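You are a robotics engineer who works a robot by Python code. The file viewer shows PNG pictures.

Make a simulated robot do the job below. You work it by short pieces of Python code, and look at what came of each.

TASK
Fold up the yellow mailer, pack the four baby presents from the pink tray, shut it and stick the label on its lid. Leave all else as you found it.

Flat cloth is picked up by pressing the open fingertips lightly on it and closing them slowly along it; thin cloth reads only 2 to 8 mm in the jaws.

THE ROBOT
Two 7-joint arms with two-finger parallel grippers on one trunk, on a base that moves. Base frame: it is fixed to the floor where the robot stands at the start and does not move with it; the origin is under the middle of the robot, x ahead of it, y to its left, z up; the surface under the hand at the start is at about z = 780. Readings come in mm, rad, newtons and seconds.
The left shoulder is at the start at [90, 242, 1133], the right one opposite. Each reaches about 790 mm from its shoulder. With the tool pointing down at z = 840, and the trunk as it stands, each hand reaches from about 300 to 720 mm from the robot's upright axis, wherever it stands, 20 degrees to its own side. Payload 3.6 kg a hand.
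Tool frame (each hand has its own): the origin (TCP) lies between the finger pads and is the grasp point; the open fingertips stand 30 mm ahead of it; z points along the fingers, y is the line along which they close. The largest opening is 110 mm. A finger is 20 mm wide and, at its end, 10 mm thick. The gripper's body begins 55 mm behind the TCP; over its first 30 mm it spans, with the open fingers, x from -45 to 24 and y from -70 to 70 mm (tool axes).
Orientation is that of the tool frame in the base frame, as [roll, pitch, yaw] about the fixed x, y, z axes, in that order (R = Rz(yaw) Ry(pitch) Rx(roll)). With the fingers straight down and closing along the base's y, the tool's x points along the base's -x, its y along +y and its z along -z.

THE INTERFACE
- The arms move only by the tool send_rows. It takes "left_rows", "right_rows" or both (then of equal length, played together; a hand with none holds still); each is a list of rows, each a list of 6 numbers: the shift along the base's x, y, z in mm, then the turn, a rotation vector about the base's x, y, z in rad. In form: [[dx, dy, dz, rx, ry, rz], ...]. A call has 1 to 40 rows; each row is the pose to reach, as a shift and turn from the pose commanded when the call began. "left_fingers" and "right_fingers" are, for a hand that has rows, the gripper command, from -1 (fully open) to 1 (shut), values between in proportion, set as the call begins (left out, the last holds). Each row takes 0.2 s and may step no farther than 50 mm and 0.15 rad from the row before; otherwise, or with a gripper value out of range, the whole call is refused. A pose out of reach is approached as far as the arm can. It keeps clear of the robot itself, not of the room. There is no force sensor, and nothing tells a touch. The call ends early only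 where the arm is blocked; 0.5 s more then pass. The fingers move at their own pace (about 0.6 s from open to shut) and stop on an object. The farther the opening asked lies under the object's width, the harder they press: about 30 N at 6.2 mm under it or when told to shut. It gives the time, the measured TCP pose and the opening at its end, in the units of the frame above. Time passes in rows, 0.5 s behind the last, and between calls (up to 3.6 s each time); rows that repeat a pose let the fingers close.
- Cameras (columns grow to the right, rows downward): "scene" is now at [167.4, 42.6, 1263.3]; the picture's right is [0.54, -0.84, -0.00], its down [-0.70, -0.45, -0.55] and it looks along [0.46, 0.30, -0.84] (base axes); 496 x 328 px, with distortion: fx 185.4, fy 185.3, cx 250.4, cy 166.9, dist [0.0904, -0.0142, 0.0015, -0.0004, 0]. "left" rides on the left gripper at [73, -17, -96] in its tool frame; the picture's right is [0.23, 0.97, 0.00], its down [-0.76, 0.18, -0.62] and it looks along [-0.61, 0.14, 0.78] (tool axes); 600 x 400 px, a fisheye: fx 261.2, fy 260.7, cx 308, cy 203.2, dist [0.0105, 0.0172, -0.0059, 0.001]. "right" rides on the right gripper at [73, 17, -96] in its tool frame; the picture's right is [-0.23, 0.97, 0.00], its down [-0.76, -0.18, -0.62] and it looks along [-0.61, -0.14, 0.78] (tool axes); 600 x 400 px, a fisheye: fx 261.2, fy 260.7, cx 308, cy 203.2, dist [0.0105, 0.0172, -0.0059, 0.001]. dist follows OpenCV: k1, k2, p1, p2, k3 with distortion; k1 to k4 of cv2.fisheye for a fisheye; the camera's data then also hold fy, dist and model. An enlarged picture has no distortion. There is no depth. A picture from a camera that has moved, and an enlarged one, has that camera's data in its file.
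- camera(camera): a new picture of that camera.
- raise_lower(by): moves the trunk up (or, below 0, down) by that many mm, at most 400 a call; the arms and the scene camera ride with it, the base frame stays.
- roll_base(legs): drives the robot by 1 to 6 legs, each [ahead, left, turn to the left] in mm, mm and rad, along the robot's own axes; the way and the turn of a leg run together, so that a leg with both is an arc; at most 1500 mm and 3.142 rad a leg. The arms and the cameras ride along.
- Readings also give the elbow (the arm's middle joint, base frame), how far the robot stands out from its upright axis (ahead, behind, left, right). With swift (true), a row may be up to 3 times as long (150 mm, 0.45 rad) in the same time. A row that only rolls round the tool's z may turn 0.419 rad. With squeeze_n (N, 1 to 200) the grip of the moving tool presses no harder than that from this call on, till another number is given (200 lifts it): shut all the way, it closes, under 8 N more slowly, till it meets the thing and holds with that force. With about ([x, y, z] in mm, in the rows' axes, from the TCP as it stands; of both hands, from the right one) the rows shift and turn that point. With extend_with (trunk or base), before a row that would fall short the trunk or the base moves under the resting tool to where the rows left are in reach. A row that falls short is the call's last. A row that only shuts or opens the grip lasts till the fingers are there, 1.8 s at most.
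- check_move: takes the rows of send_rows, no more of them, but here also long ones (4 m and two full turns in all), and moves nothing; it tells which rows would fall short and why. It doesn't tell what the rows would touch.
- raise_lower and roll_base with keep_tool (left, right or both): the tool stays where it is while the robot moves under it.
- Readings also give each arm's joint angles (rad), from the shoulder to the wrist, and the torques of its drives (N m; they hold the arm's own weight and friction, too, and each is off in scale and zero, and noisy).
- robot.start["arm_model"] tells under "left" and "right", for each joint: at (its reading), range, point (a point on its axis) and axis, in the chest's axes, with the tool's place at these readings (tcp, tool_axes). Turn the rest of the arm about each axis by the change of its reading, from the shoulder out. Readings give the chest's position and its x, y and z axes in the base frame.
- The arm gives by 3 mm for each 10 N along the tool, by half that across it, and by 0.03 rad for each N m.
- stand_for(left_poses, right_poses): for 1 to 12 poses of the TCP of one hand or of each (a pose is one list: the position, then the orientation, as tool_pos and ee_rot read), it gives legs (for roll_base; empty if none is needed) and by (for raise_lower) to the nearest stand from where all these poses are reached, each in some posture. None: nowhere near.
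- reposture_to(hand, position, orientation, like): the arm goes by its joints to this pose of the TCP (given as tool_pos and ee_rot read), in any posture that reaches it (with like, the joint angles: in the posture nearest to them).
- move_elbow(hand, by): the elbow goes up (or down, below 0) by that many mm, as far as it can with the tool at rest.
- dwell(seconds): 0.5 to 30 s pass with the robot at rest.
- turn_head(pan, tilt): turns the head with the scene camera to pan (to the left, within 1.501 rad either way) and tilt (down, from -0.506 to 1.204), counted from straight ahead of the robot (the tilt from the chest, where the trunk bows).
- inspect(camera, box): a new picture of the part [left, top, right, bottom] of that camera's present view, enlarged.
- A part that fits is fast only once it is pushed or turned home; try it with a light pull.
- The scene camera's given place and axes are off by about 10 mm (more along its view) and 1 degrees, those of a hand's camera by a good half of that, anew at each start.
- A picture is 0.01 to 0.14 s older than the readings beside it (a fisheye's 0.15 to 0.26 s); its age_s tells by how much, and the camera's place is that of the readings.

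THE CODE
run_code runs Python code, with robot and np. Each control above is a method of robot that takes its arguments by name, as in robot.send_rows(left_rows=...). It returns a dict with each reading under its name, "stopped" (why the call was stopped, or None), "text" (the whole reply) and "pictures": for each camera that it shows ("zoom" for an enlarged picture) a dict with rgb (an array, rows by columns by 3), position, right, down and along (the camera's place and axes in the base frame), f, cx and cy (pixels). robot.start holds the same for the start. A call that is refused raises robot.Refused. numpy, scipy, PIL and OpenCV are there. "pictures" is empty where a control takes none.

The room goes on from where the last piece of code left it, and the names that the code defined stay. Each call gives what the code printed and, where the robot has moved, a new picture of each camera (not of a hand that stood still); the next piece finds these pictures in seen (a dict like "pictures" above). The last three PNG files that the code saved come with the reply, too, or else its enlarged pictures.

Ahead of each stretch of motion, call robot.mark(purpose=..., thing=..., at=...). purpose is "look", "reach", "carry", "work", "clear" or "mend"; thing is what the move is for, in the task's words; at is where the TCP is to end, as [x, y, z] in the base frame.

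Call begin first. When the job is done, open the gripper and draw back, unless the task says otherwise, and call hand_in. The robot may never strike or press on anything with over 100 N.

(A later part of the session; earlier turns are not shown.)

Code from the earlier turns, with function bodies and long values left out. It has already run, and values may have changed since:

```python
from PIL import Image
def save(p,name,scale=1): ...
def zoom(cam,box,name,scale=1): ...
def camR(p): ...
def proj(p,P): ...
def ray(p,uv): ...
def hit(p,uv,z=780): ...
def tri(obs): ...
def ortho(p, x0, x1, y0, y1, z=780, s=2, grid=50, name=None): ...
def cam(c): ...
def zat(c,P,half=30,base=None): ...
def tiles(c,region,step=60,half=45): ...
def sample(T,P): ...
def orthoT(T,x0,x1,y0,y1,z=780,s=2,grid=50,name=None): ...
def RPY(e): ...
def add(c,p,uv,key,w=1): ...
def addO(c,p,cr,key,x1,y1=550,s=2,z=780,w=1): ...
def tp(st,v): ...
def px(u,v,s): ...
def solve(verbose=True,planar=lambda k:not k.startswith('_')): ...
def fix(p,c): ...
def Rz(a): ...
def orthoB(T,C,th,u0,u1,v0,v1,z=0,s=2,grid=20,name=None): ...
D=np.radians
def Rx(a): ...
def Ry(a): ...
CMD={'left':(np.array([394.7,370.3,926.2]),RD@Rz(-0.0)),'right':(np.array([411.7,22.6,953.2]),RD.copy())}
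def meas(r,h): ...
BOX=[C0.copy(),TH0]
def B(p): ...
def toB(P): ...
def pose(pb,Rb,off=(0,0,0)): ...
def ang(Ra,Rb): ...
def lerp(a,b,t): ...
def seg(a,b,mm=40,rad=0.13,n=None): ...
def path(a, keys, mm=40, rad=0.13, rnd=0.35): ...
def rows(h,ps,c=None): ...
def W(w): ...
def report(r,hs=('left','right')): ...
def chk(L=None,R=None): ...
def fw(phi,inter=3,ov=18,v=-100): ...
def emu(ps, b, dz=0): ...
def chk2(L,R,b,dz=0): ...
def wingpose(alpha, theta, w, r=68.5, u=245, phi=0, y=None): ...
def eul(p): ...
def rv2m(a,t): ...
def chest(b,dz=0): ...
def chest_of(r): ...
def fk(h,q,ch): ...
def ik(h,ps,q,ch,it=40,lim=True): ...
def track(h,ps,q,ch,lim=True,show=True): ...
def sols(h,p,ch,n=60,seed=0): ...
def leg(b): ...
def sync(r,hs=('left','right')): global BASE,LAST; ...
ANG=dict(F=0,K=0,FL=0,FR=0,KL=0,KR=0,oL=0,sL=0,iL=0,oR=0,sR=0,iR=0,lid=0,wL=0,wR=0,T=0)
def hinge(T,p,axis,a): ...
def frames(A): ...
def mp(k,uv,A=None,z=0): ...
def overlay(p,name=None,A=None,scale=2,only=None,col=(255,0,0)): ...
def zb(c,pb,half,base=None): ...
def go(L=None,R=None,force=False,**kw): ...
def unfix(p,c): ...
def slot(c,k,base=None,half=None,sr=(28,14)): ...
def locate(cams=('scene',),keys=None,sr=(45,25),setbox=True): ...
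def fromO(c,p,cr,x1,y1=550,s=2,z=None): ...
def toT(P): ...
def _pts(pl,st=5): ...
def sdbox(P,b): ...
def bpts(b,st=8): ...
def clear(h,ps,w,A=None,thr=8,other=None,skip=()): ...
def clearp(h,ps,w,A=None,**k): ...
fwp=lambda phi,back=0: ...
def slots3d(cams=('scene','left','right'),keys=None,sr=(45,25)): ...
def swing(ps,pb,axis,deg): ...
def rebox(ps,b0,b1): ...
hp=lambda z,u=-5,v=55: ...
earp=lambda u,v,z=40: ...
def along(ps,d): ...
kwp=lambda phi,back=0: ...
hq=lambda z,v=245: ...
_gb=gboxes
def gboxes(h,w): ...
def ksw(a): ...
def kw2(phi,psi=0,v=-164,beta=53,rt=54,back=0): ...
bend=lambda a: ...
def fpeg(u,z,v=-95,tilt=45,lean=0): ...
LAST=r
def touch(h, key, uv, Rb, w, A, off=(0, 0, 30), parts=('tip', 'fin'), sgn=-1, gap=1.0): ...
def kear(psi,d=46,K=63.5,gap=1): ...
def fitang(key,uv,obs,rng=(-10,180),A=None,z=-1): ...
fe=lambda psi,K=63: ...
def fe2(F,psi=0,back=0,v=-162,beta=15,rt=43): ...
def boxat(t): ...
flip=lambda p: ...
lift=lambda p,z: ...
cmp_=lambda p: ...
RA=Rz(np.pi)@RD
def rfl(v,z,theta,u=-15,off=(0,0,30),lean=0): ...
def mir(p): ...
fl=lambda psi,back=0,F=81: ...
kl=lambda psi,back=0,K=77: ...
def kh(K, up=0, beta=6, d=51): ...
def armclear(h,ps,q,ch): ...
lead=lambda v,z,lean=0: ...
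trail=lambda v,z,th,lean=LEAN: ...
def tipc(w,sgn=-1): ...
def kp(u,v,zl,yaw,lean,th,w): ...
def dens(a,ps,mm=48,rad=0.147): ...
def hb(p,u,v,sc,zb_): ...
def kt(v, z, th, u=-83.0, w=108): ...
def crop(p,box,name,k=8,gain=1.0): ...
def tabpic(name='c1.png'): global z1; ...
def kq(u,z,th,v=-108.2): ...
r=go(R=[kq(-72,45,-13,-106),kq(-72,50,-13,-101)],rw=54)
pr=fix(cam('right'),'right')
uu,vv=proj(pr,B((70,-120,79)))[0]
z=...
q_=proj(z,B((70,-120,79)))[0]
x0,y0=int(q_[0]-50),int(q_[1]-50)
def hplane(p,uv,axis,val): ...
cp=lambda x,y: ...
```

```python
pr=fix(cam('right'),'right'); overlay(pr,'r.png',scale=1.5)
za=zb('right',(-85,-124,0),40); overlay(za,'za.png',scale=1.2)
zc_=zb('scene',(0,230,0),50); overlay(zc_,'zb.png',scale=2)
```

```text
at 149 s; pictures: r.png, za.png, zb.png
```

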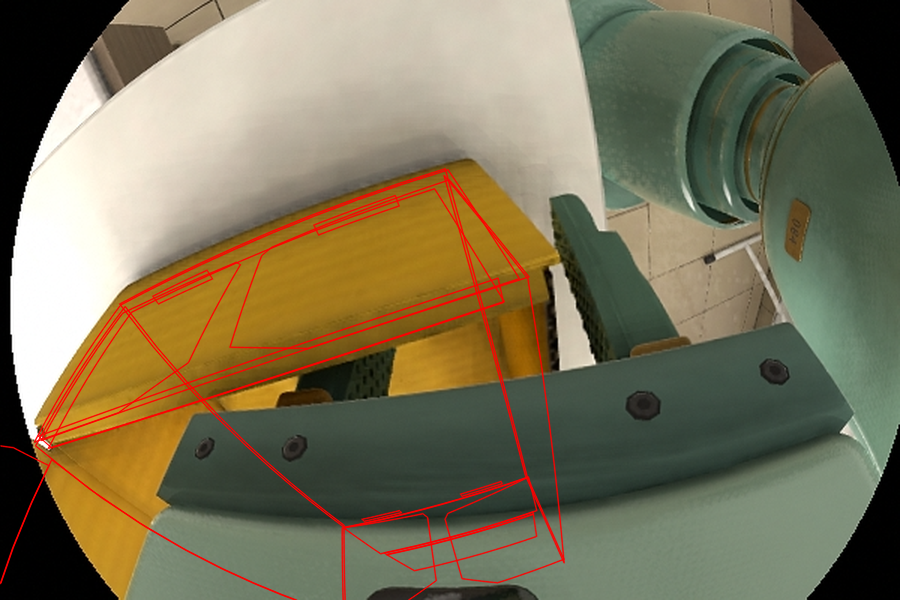

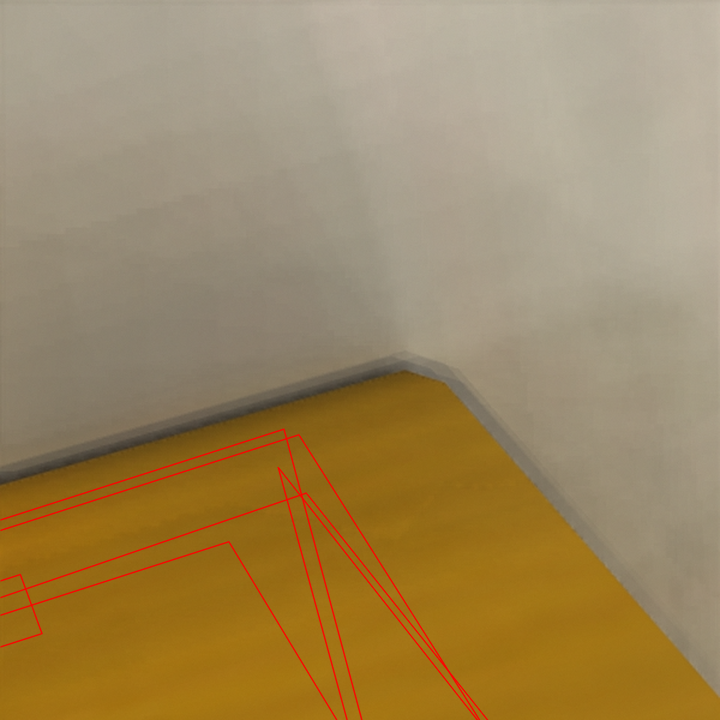

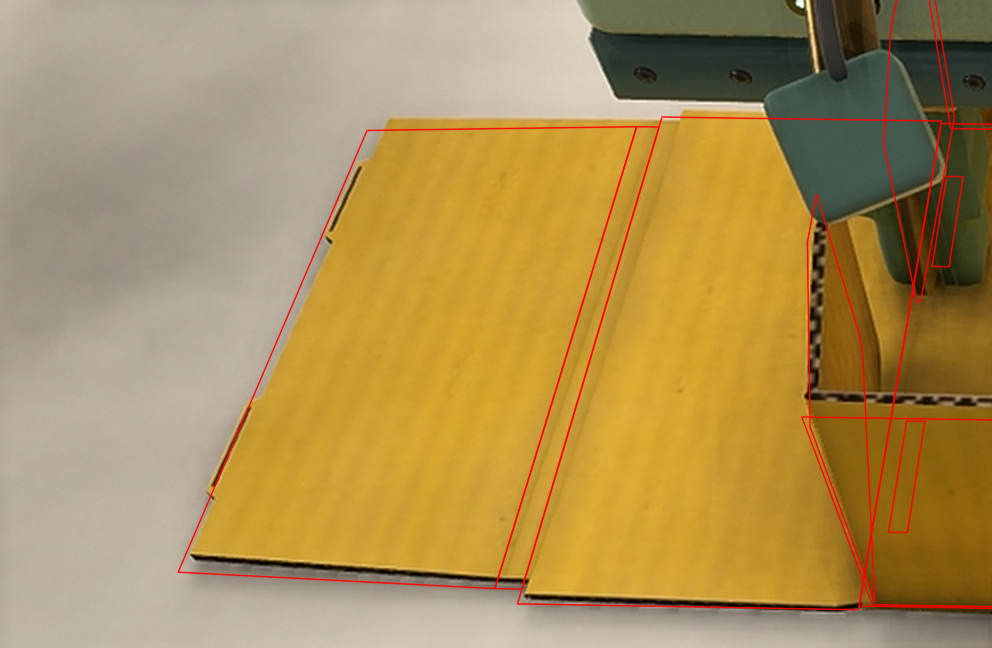

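```python
def fitbox(obs,setbox=True):
    A=np.array([o[4][:2] for o in obs],float); Q=np.array([B(hb(o[0],o[1],o[2],o[3],o[4][2]))[:2] for o in obs])
    a=A-A.mean(0); b=Q-Q.mean(0); t=np.arctan2((a[:,0]*b[:,1]-a[:,1]*b[:,0]).sum(),(a*b).sum()); c=Q.mean(0)-Rz(t)[:2,:2]@A.mean(0)
    print('centre',c.round(1),'deg',np.degrees(t).round(2),'res',(A@Rz(t)[:2,:2].T+c-Q).round(1).tolist())
    if setbox: BOX[:]=[np.r_[c,BOX[0][2]],t]
OLD=[BOX[0].copy(),BOX[1]]; print(OLD[0],np.degrees(OLD[1]))
fitbox([(zc_,389,119,2,(73,283.5,0)),(zc_,191,554,2,(-73,283.5,0)),(zc_,683,110,2,(80,202,0)),(zc_,525,594,2,(-80,202,0)),(za,405,371,1.2,(-78,-124,-1)),(za,405,371,1.2,(-78,-124,-1))])
report(LAST)
ANG.update(F=91,sR=62,iR=114,FL=82)
overlay(fix(cam('right'),'right'),'r.png',scale=1.5); overlay(fix(cam('scene'),'scene'),'s.png',scale=2.6); overlay(fix(cam('left'),'left'),'l.png',scale=1.5)
```

```text
[465.98498505 132.10600447 781.65939391] 9.56113572429365
centre [461.2 128.2] deg 7.46 res [[0.6, -0.8], [-0.1, 0.9], [-0.7, -0.7], [-0.7, 0.9], [0.4, -0.1], [0.4, -0.1]]
left tcpB [ 27.1 121.6  31.2] errB [ 1.2 -2.5  9.9] rot [-0.006 -0.    -0.008] w 2.3 q [ 1.78  0.37 -1.49  1.58  2.   -1.91  1.72] elb [265. 466. 994.]
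right tcpB [ -63.2 -101.4   50.1] errB [2.  0.6 1.1] rot [-0.002 -0.005 -0.001] w 53.8 q [ 2.15  0.64 -1.91  1.95 -1.72  1.66  2.36] elb [ 407. -248. 1084.]
at 149 s; pictures: r.png, s.png, l.png
```

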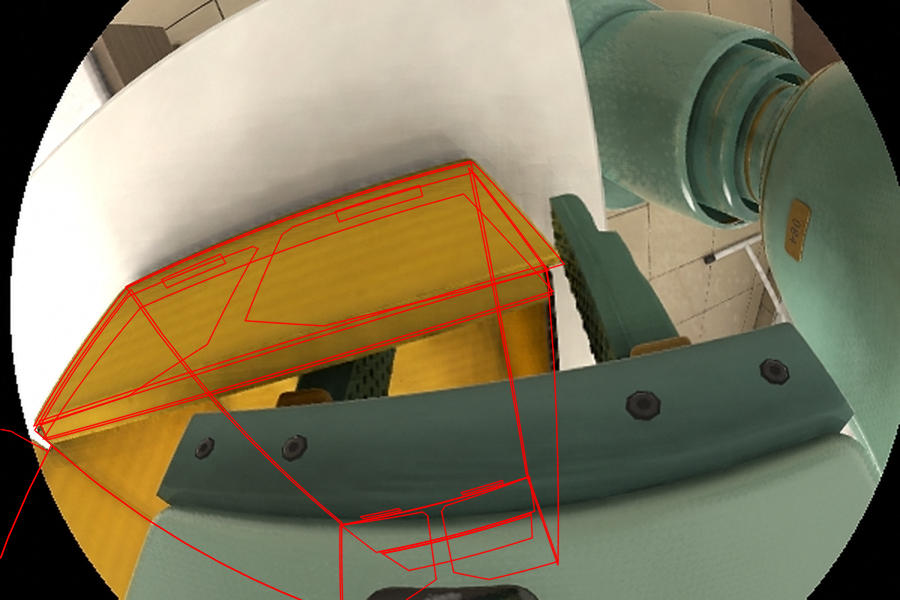

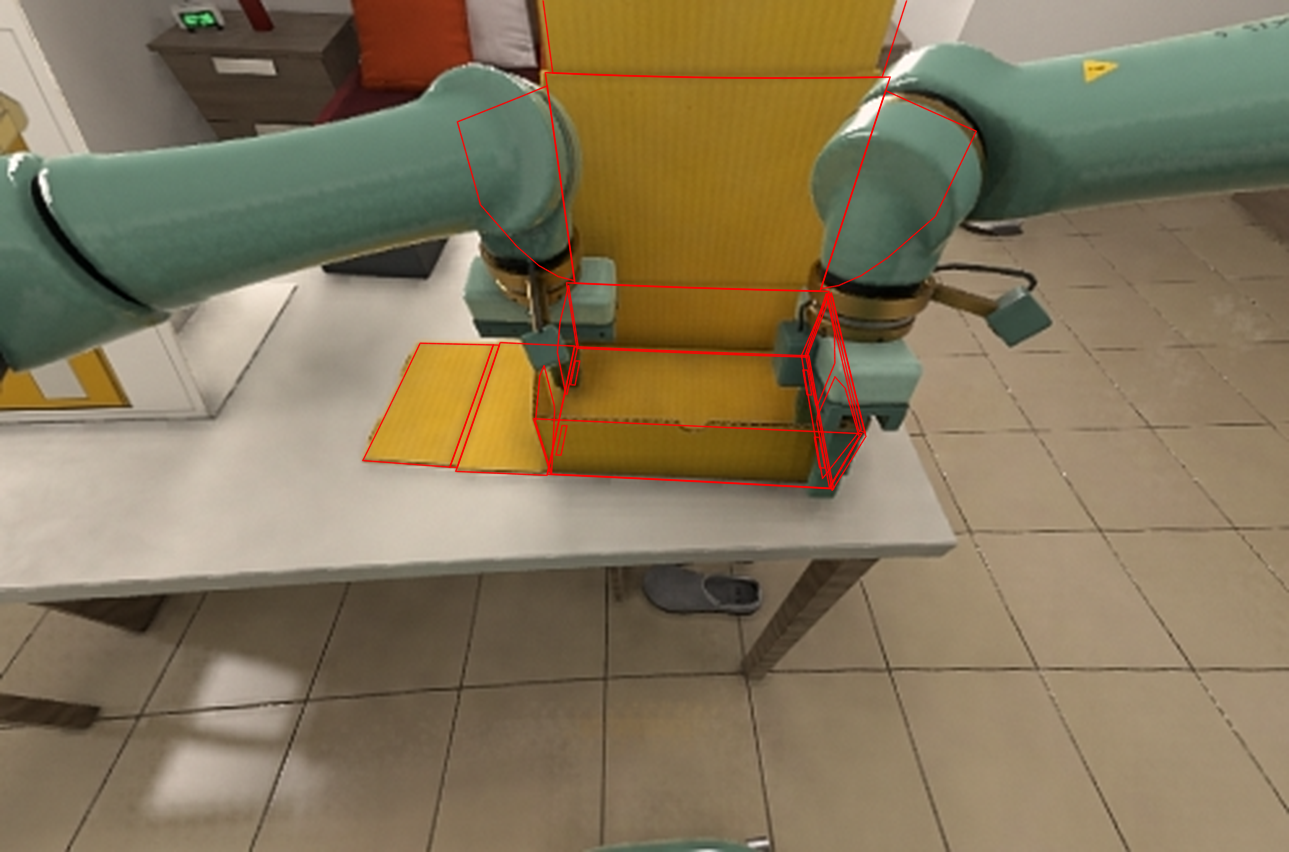

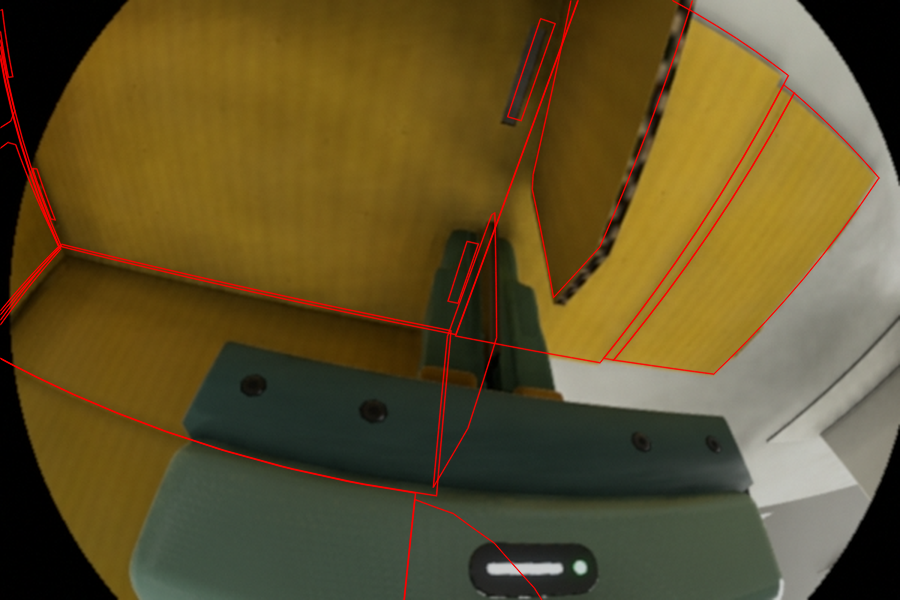

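```python
def kr(zr,vt=-117.3,ut=-41,lam=6.5,th=-18,w=54):
    Rb=Rx(-D(lam))@Rz(D(-90))@Rx(D(th))@RA
    tip=Rb@np.array([10,-(w/2+5),31.]); rail=Rb@np.array([17,-70,-55.])
    t=np.array([ut-tip[0],vt-tip[1],zr-rail[2]]); return pose(t,Rb)
p=kr(78)
for nm,c in dict(tip=(10,-32,31),tiplow=(-10,-37,31),rail15=(15,-70,-55),rail24=(24,-70,-55),trailpad=(0,27,-30),trailcar=(0,27,-45),trailtip=(0,27,31),tcp=(0,0,0),wrist=(0,0,-190)).items(): print(nm,toB(p[0]+p[1]@np.array(c,float)).round(1))
A_=dict(ANG,sR=90,iR=90)
print(clear('right',kr(88),54,A=A_,thr=6,other=(CMD['left'],2))); print(clear('right',p,54,A=A_,thr=6))
K9=dens(CMD['right'],[cmp_(kr(89,-114.5,lam=4,th=-16)),cmp_(kr(88))]); K10=[cmp_(kr(z_)) for z_ in (83,78,73,70)]
r=chk(R=K9+K10)
```

```text
tip [ -41.  -117.3    7.6]
tiplow [-36.2 -97.6   3.8]
rail15 [  21.7 -114.3   77.8]
rail24 [  21.7 -123.3   78.8]
trailpad [-78.3 -98.7  82.2]
trailcar [-73.6 -97.1  96.4]
trailtip [ -97.1 -105.3   24.6]
tcp [ -61.9 -102.9   45.6]
wrist [ -3.1 -82.5 225.1]
[('F', 'fin+', 4.1), ('FR', 'tip-', 1.8), ('oR', 'tip-', 4.7), ('sR', 'fin-', 5.2), ('iR', 'tip-', -1.3)]
[('floor', 'tip-', 4.3), ('F', 'fin+', 1.0), ('FR', 'tip-', 1.8), ('oR', 'body', -0.0), ('sR', 'body', -0.8), ('iR', 'tip-', -1.3), ('table', 'tip-', 5.8)]
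every row is in reach
at 149 s; pictures: scene
```

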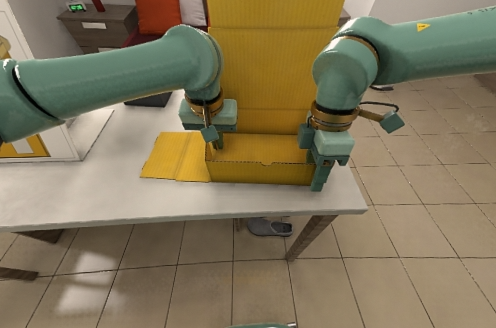

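```python
kk=lambda z_,**k:cmp_(kr(z_,ut=-43,lam=7.3,**k))
K9=dens(CMD['right'],[cmp_(kr(90,-114,ut=-43,lam=4,th=-16)),kk(89)]); K10=[kk(z_) for z_ in (84,79,74,70)]
mL=meas(LAST,'left'); Lfix=(np.r_[CMD['left'][0][:2]+(Rz(BOX[1])@np.array([0,-2.5,0]))[:2],CMD['left'][0][2]],CMD['left'][1])
robot.mark(purpose='work',thing='yellow mailer: press the right wall top down',at=K10[-1][0].round().tolist())
r=go(L=[Lfix],R=K9+K10)
print(r['right_joint torques'],r['text'][-120:])
tabpic()
z=zb('right',(-76,-120,76),45); overlay(z,'z.png',scale=1.4)
z=zb('right',(10,-120,76),60); Image.fromarray(z['rgb']).resize((840,840),Image.LANCZOS).save('z2.png')
```

```text
left tcpB [ 27.1 121.5  31.2] errB [ 1.2 -0.1  9.9] rot [ 0.002  0.    -0.007] w 2.3 q [ 1.78  0.36 -1.49  1.58  2.   -1.91  1.72] elb [268. 470. 994.]
right tcpB [ -62.5 -103.    40.5] errB [3.7 0.9 4.1] rot [ 0.002 -0.02  -0.002] w 53.1 q [ 2.15  0.55 -1.96  1.86 -1.71  1.75  2.36] elb [ 414. -224. 1082.]
[9.53, -0.61, 3.18, -0.39, 0.06, 0.02, 0.11] st axes: [[0.919, 0.2325, -0.3183], [-0.2453, 0.9695, -0.0001], [0.3086, 0.0781, 0.948]]
head pan, tilt: [-0.051, 0.948]
at 150 s; pictures: scene, right, c1.png, z.png, z2.png
```

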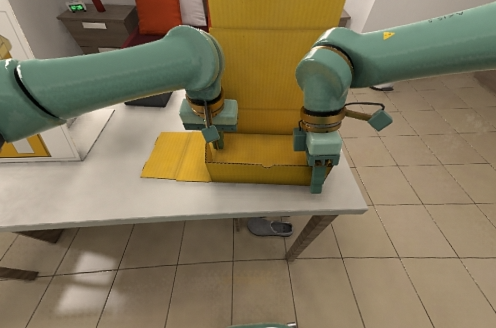

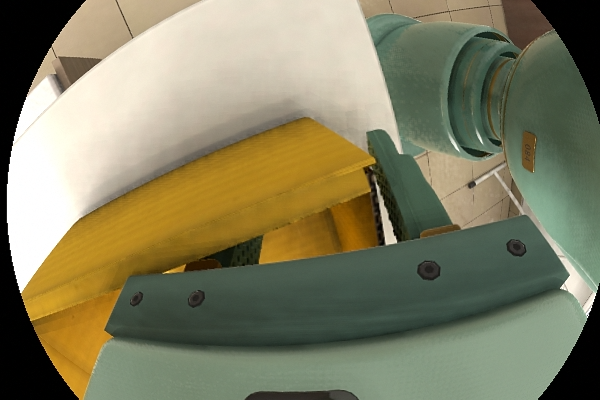

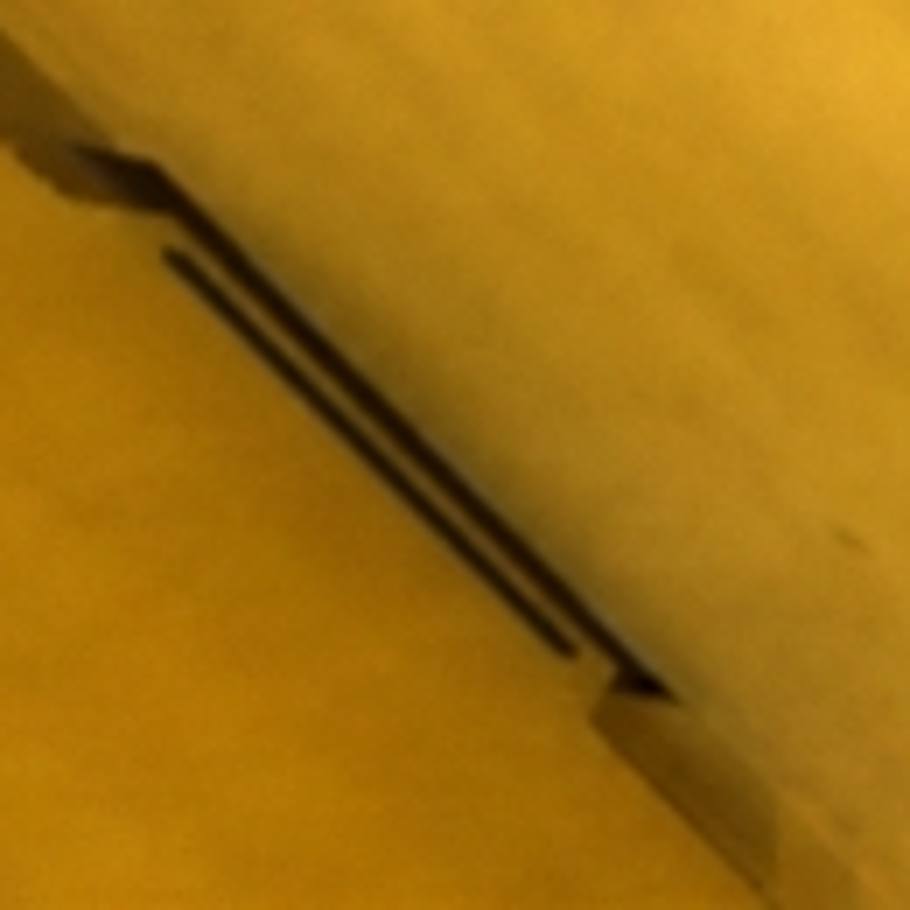

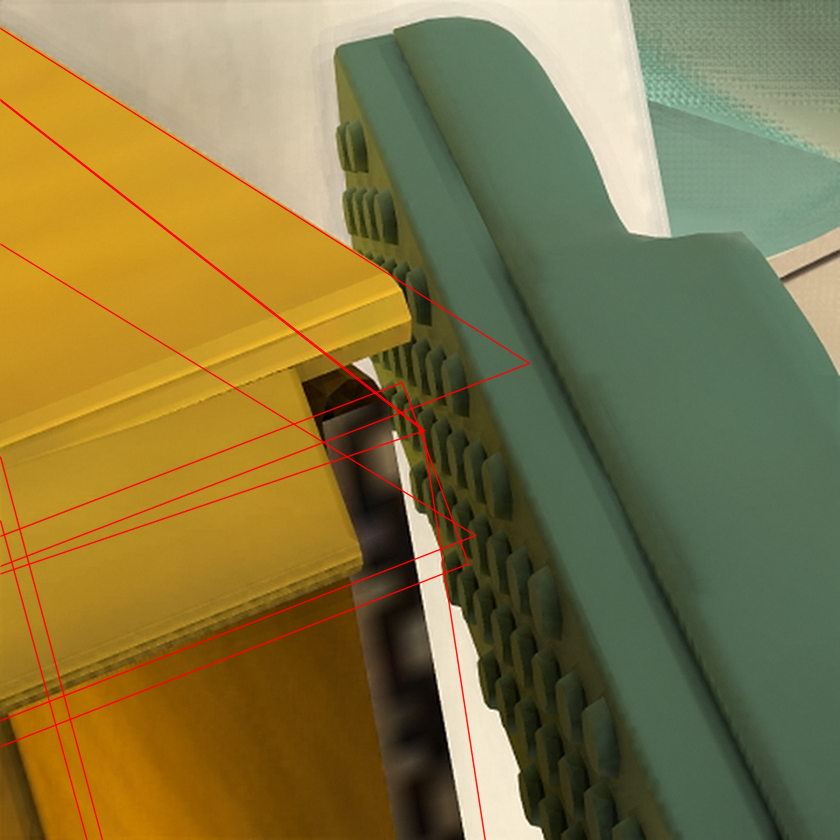

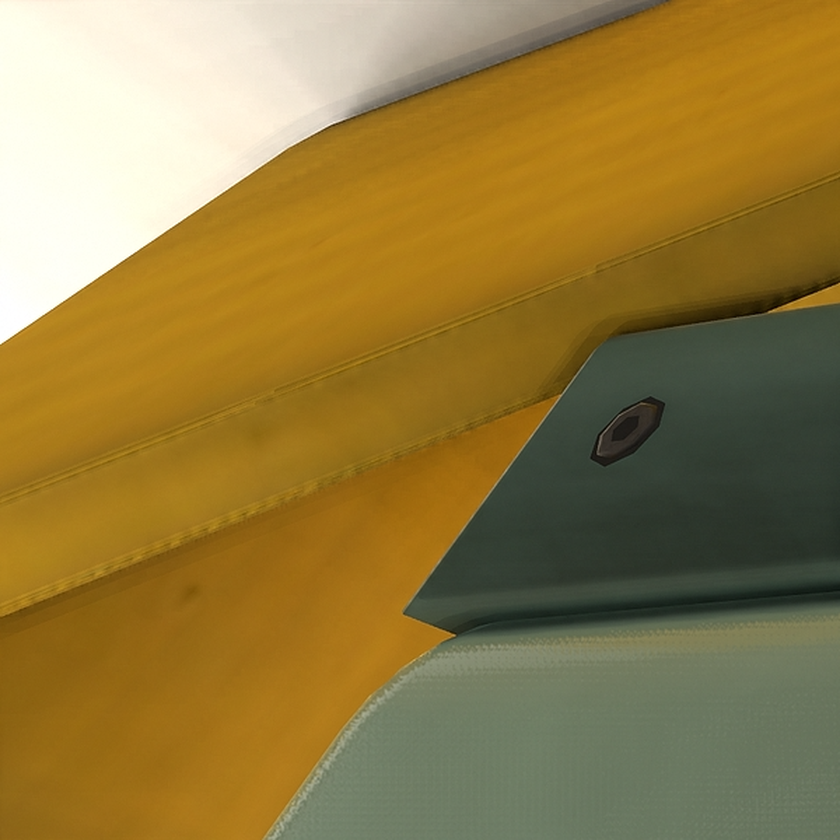

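```python
m=meas(LAST,'right')
def ht(p,uv,axis,val,m=m):
    o=(p['position']-m[0])@m[1]; d=ray(p,uv)[0]@m[1]; return o+d*(val-o[axis])/d[axis]
for nm,q_ in(('corner',(610,337)),('edge',(835,306)),('kink',(770,312)),('top corner',(403,612))):
    for x_ in(24,20): 
        c=ht(z,px(*q_,1.4),0,x_); print(nm,c.round(1),toB(m[0]+m[1]@c).round(1))
crop(z,(380,190,600,300),'c.png',4,1.3)
pr=fix(cam('right'),'right'); uu,vv=proj(pr,B((74,-120,79)))[0]
zz=fix(robot.inspect(camera='right',box=[int(max(0,uu-20)),int(vv-20),int(uu+20),int(vv+20)])['pictures']['zoom'],'right')
Image.fromarray(zz['rgb']).resize((900,900),Image.LANCZOS).save('z.png')
```

```text
corner [ 24.  -48.4 -55.7] [  -0.1 -122.2   82.6]
corner [ 20.  -54.4 -52.4] [   4.7 -118.8   77.1]
edge [ 24.  -29.4 -56. ] [ -18.2 -121.4   88.3]
edge [ 20.  -33.6 -52.7] [ -15.1 -118.    83.4]
kink [ 24.  -34.9 -55.7] [ -13.1 -121.6   86.4]
kink [ 20.  -39.6 -52.3] [  -9.5 -118.3   81.3]
top corner [ 24.  -49.  -73.4] [   5.6 -120.1   99.2]
top corner [ 20.  -55.1 -71.8] [  11.  -116.6   95.4]
at 150 s; pictures: c.png, z.png
```

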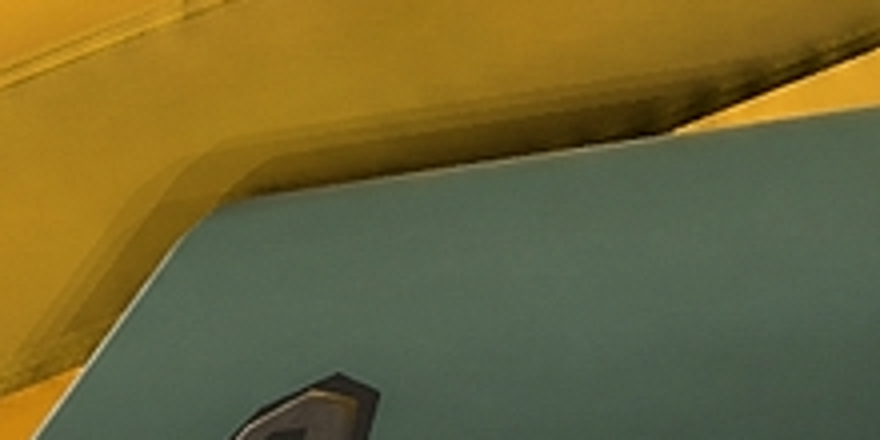

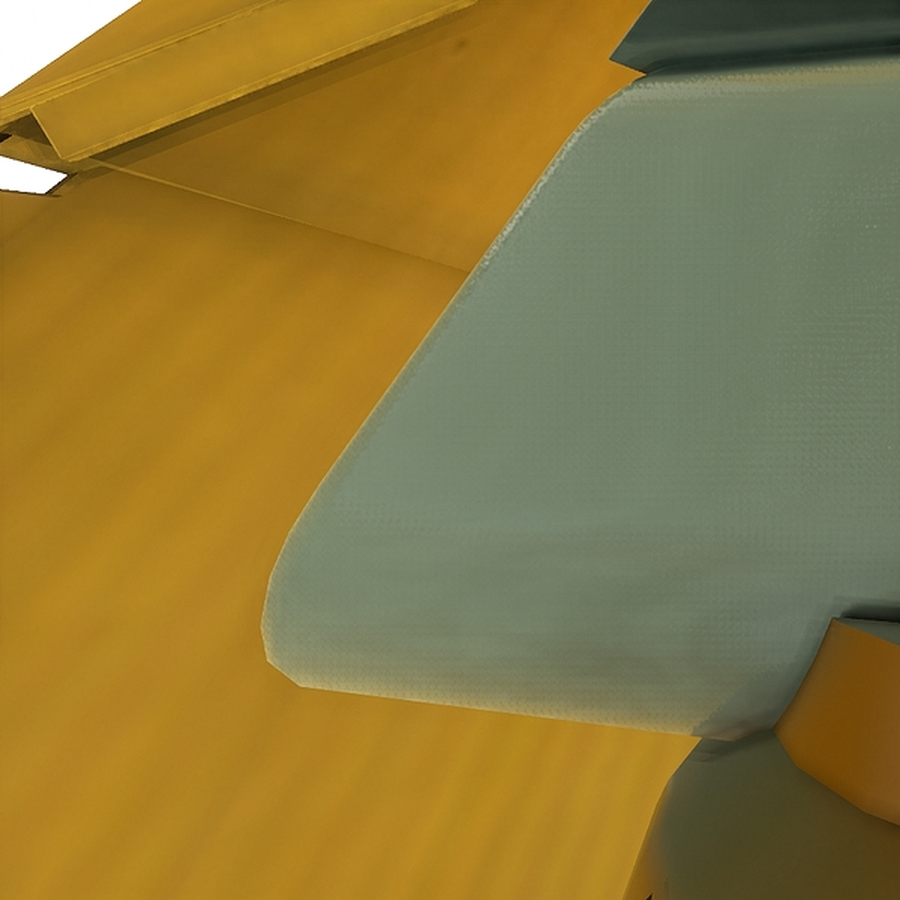

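```python
def gboxes(h,w):
    G=_gb(h,w); G['body']=((-25,24),(-49,49),(-85,-55)); G['house']=((-28,28),(-50,50),(-112,-85)); G['sens']=((-46,-24),(-24,24),(-110,-60))
    e=max(49,w/2+19); G['slide']=((-12,12),(-e,e),(-72,-55)); return G
def kr(zr,vt=-117.3,gap=3,lam=6.5,th=-26,w=48):
    Rb=Rx(-D(lam))@Rz(D(-90))@Rx(D(th))@RA
    tip=Rb@np.array([10,-(w/2+5),31.]); rail=Rb@np.array([19,-48.5,-55.7])
    t=np.array([0,vt-tip[1],zr-rail[2]]); y=Rb[:,1]
    # trailing pad plane passes gap mm from the front wall's top corner
    c=np.array([-79,-110,77.]); t[0]=((c-t)@y-(w/2-gap))/y[0]; return pose(t,Rb)
for th,w_ in((-24,44),(-26,48),(-28,54)):
    p=kr(78,th=th,w=w_); print(th,w_)
    for nm,c in dict(tip=(10,-w_/2-5,31),tiplow=(-10,-w_/2-10,31),leadpad=(0,-w_/2,31),rail15=(15,-48.5,-55.7),rail24=(24,-48.5,-55.7),tcp=(0,0,0),wrist=(0,0,-190)).items(): print('  ',nm,toB(p[0]+p[1]@np.array(c,float)).round(1),end='')
    print(); print(clear('right',p,w_,A=A_,thr=12,other=(CMD['left'],2)))
```

```text
-24 44
   tip [ -60.  -117.3    7. ]   tiplow [-55.4 -97.7   2.7]   leadpad [ -64.6 -107.1    7.9]   rail15 [  -5.1 -114.3   77.5]   rail24 [  -5.1 -123.2   78.6]   tcp [ -72.  -102.9   44.9]   wrist [  5.2 -83.3 217.3]
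[('floor', 'tip-', 3.0), ('F', 'fin+', 2.5), ('FR', 'tip-', 1.9), ('oR', 'body', -1.2), ('sR', 'body', -1.5), ('iR', 'tip-', -1.5), ('table', 'tip-', 4.7)]
-26 48
   tip [ -57.2 -117.3    8. ]   tiplow [-52.7 -97.7   3.6]   leadpad [ -61.7 -107.1    9.1]   rail15 [  -1.7 -114.4   77.5]   rail24 [  -1.7 -123.4   78.6]   tcp [ -69.7 -102.8   47.2]   wrist [ 13.6 -83.4 216.9]
[('floor', 'tip-', 3.8), ('F', 'fin+', 2.4), ('FR', 'tip-', 1.8), ('oR', 'body', -0.9), ('sR', 'body', -1.2), ('iR', 'tip-', -1.4), ('table', 'tip-', 5.6)]
-28 54
   tip [ -52.1 -117.3    8.6]   tiplow [-47.7 -97.7   4. ]   leadpad [ -56.6 -107.1    9.8]   rail15 [   3.1 -114.5   77.5]   rail24 [   3.1 -123.4   78.6]   tcp [ -65.8 -102.6   49.6]   wrist [ 23.4 -83.6 216.3]
[('floor', 'tip-', 4.2), ('F', 'fin+', 2.3), ('lid', 'wrist', 8.8), ('T', 'wrist', 8.8), ('FR', 'tip-', 1.7), ('oR', 'body', -0.8), ('sR', 'body', -1.1), ('iR', 'tip-', -1.1), ('table', 'tip-', 6.0)]
at 150 s; pictures: none, as the robot has not moved
```

```python
kk=lambda z_,th=-27:cmp_(kr(z_,vt=-116.4,gap=4,lam=7.0,th=th,w=53.5))
K9=dens(CMD['right'],[kk(85,-22),kk(85)]); K10=[kk(z_) for z_ in (81,77,73,70)]
r=go(R=K9+K10)
print(r['right_joint torques'],r['text'][-120:])
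m=meas(r,'right'); print('rail',toB(m[0]+m[1]@np.array([19,-48.5,-55.7])).round(1),'tip',toB(m[0]+m[1]@np.array([10,-32,31])).round(1))
tabpic()
z=zb('right',(-76,-120,76),45); overlay(z,'z.png',scale=1.4)
z=zb('right',(10,-120,76),60); Image.fromarray(z['rgb']).resize((840,840),Image.LANCZOS).save('z2.png')
```

```text
right tcpB [-66.2 -99.9  49.4] errB [ 7.6  3.  10.2] rot [-0.007 -0.044  0.002] w 53.8 q [ 2.14  0.52 -1.96  1.76 -1.62  1.84  2.24] elb [ 417. -218. 1080.]
[4.02, -1.8, -0.02, 3.26, 1.9, 0.6, 0.0] t axes: [[0.919, 0.2326, -0.3185], [-0.2454, 0.9694, -0.0001], [0.3087, 0.0782, 0.9479]]
head pan, tilt: [-0.051, 0.948]
rail [   1.  -115.    82.3] tip [ -49.9 -115.2    9.6]
at 152 s; pictures: scene, right, c1.png, z.png, z2.png
```

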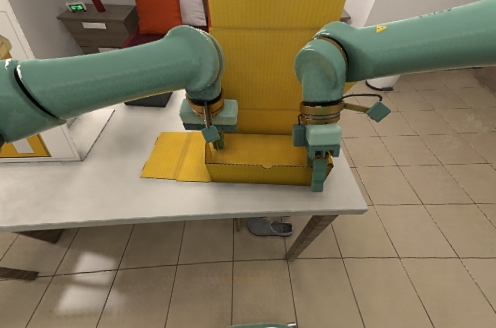

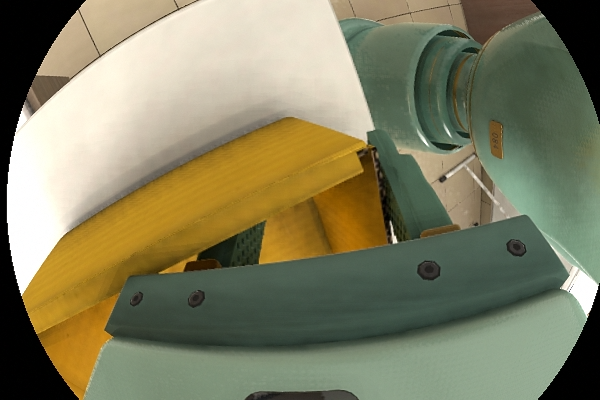

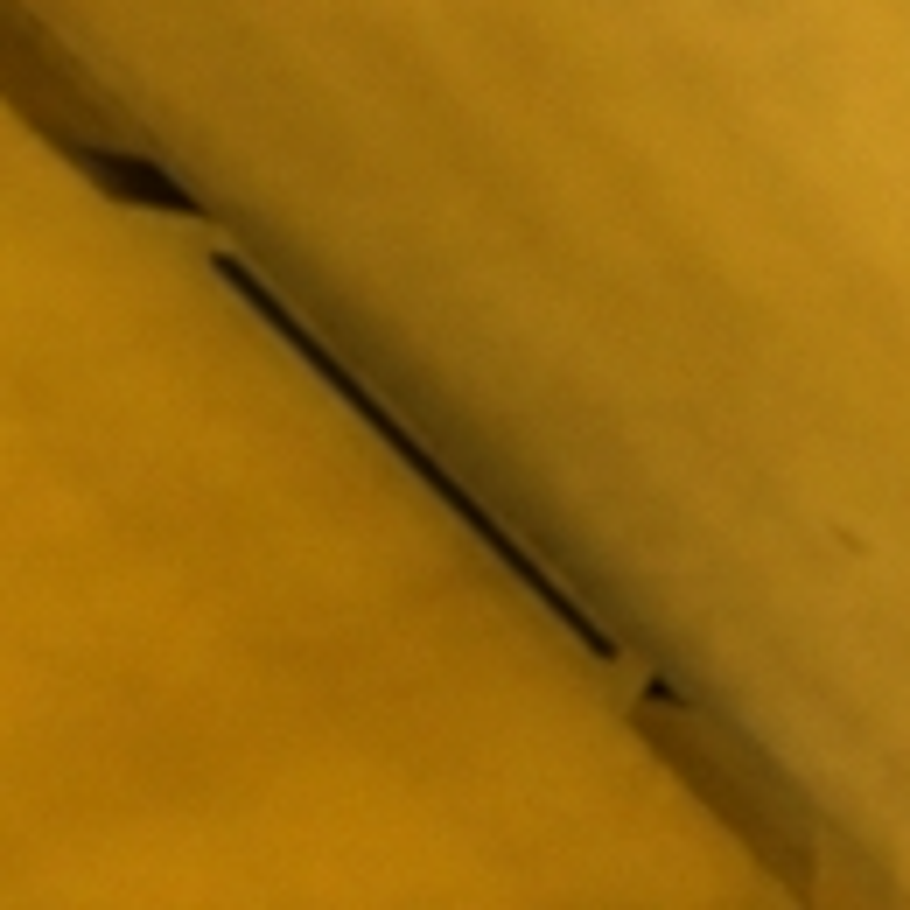

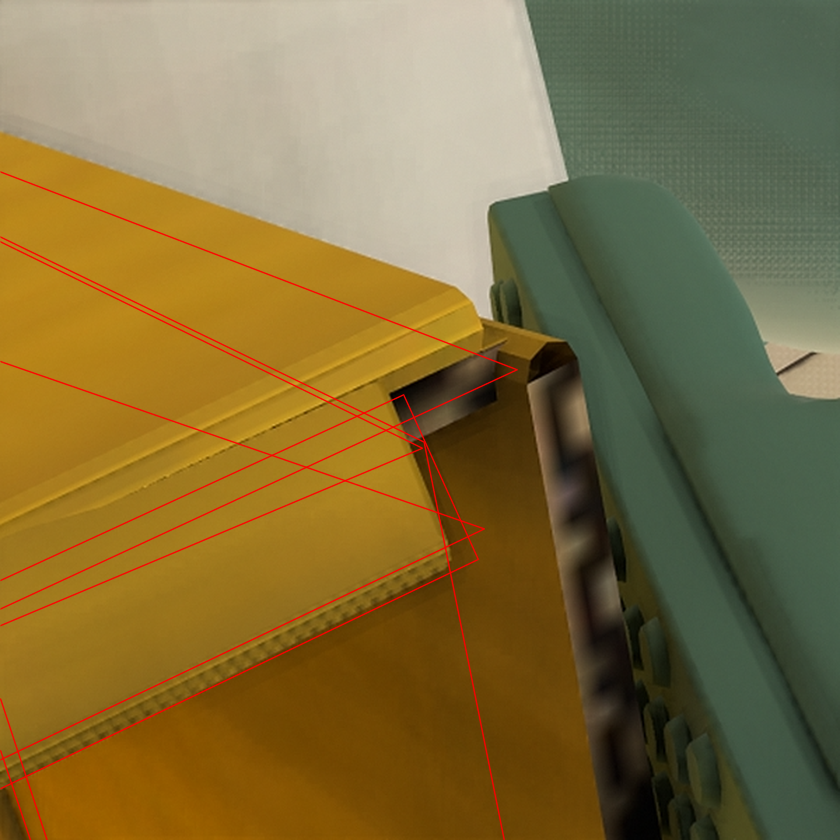

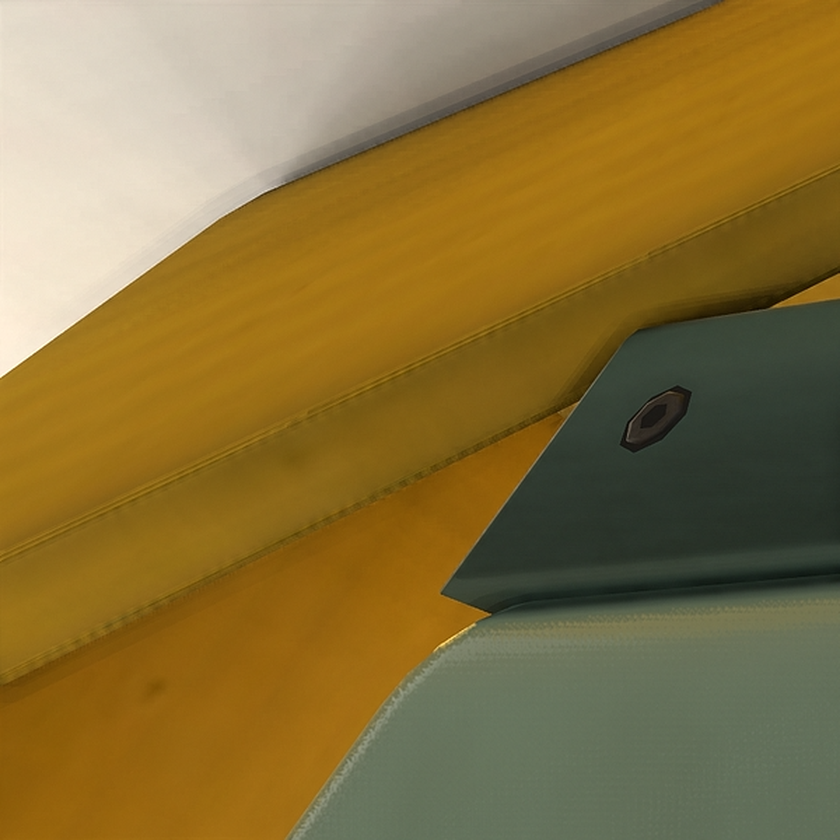

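```python
kv=lambda z_,vt,lam:cmp_(kr(z_,vt=vt,gap=4,lam=lam,th=-27,w=53.5))
r=go(R=[kv(74,-118,7.9),kv(74,-119.5,8.8),kv(71,-119.5,8.8)])
print(r['right_joint torques'],r['text'][-120:])
m=meas(r,'right'); print('rail',toB(m[0]+m[1]@np.array([19,-48.5,-55.7])).round(1),'tip',toB(m[0]+m[1]@np.array([10,-32,31])).round(1))
tabpic()
z=zb('right',(-76,-120,76),45); overlay(z,'z.png',scale=1.4)
z=zb('right',(10,-120,76),60); Image.fromarray(z['rgb']).resize((840,840),Image.LANCZOS).save('z2.png')
```

```text
right tcpB [ -67.3 -100.2   48.4] errB [6.2 4.4 8.6] rot [-0.    -0.034  0.007] w 53.8 q [ 2.14  0.51 -1.97  1.76 -1.62  1.86  2.24] elb [ 418. -212. 1081.]
[4.89, 0.38, 0.03, 1.91, 1.14, 0.92, 0.21] t axes: [[0.9189, 0.2325, -0.3188], [-0.2454, 0.9694, -0.0004], [0.309, 0.0786, 0.9478]]
head pan, tilt: [-0.051, 0.948]
rail [   0.3 -114.3   81. ] tip [ -51.3 -116.5    8.8]
at 153 s; pictures: scene, c1.png, z.png, z2.png
```

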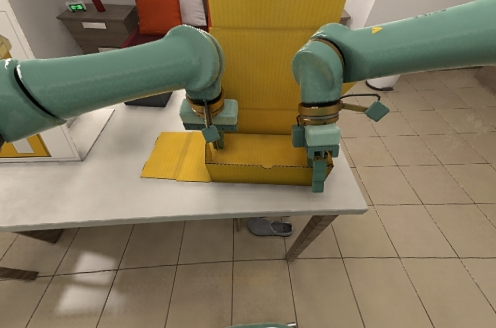

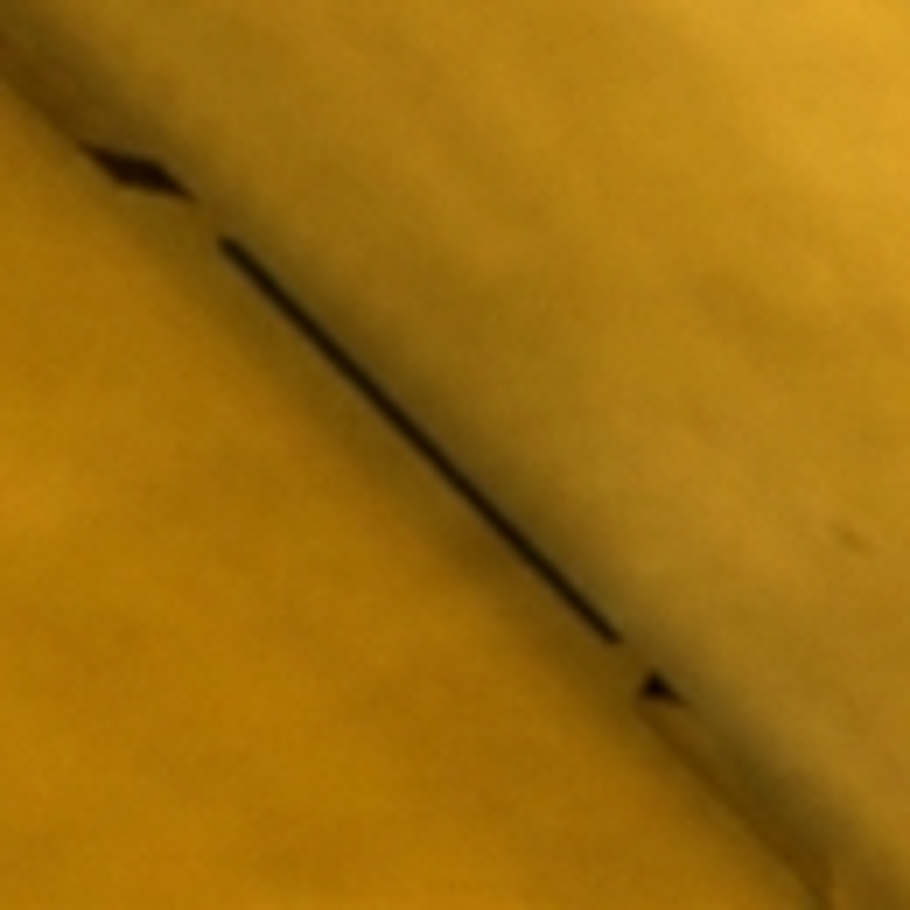

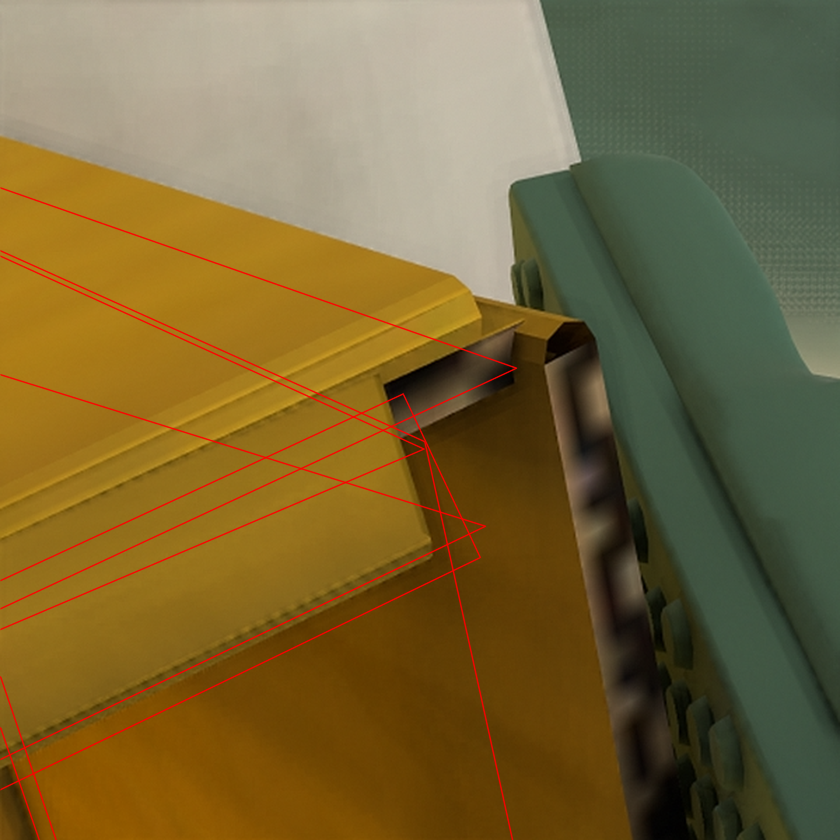

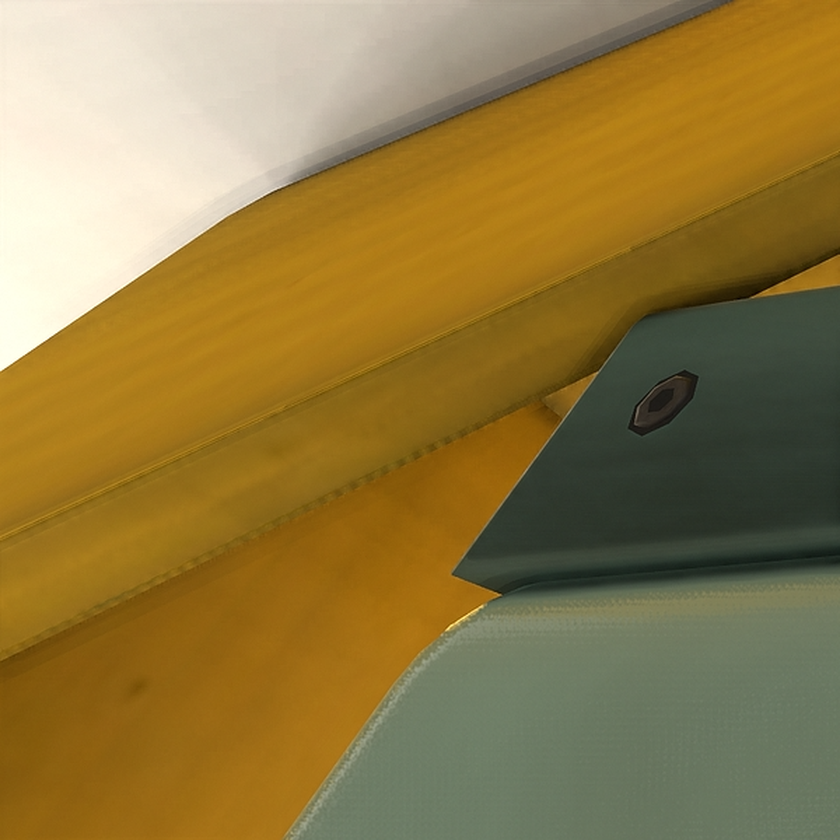

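```python
robot.mark(purpose='clear',thing='yellow mailer: right inner wall',at=kv(92,-108,7)[0].round().tolist())
r=go(R=[kv(80,-116,8),kv(92,-108,7)])
tabpic()
z=zb('right',(-76,-120,76),45); overlay(z,'z.png',scale=1.4)
z=zb('scene',(20,-116,30),25); Image.fromarray(np.clip(z['rgb']*1.3,0,255).astype(np.uint8)).resize((992,656),Image.LANCZOS).save('z3.png')
```

```text
right tcpB [-60.2 -92.9  61.6] errB [1.9 1.6 0.4] rot [-0.006  0.001 -0.002] w 54.2 q [ 2.15  0.49 -1.96  1.69 -1.58  1.91  2.18] elb [ 418. -208. 1087.]
at 154 s; pictures: scene, right, c1.png, z.png, z3.png
```

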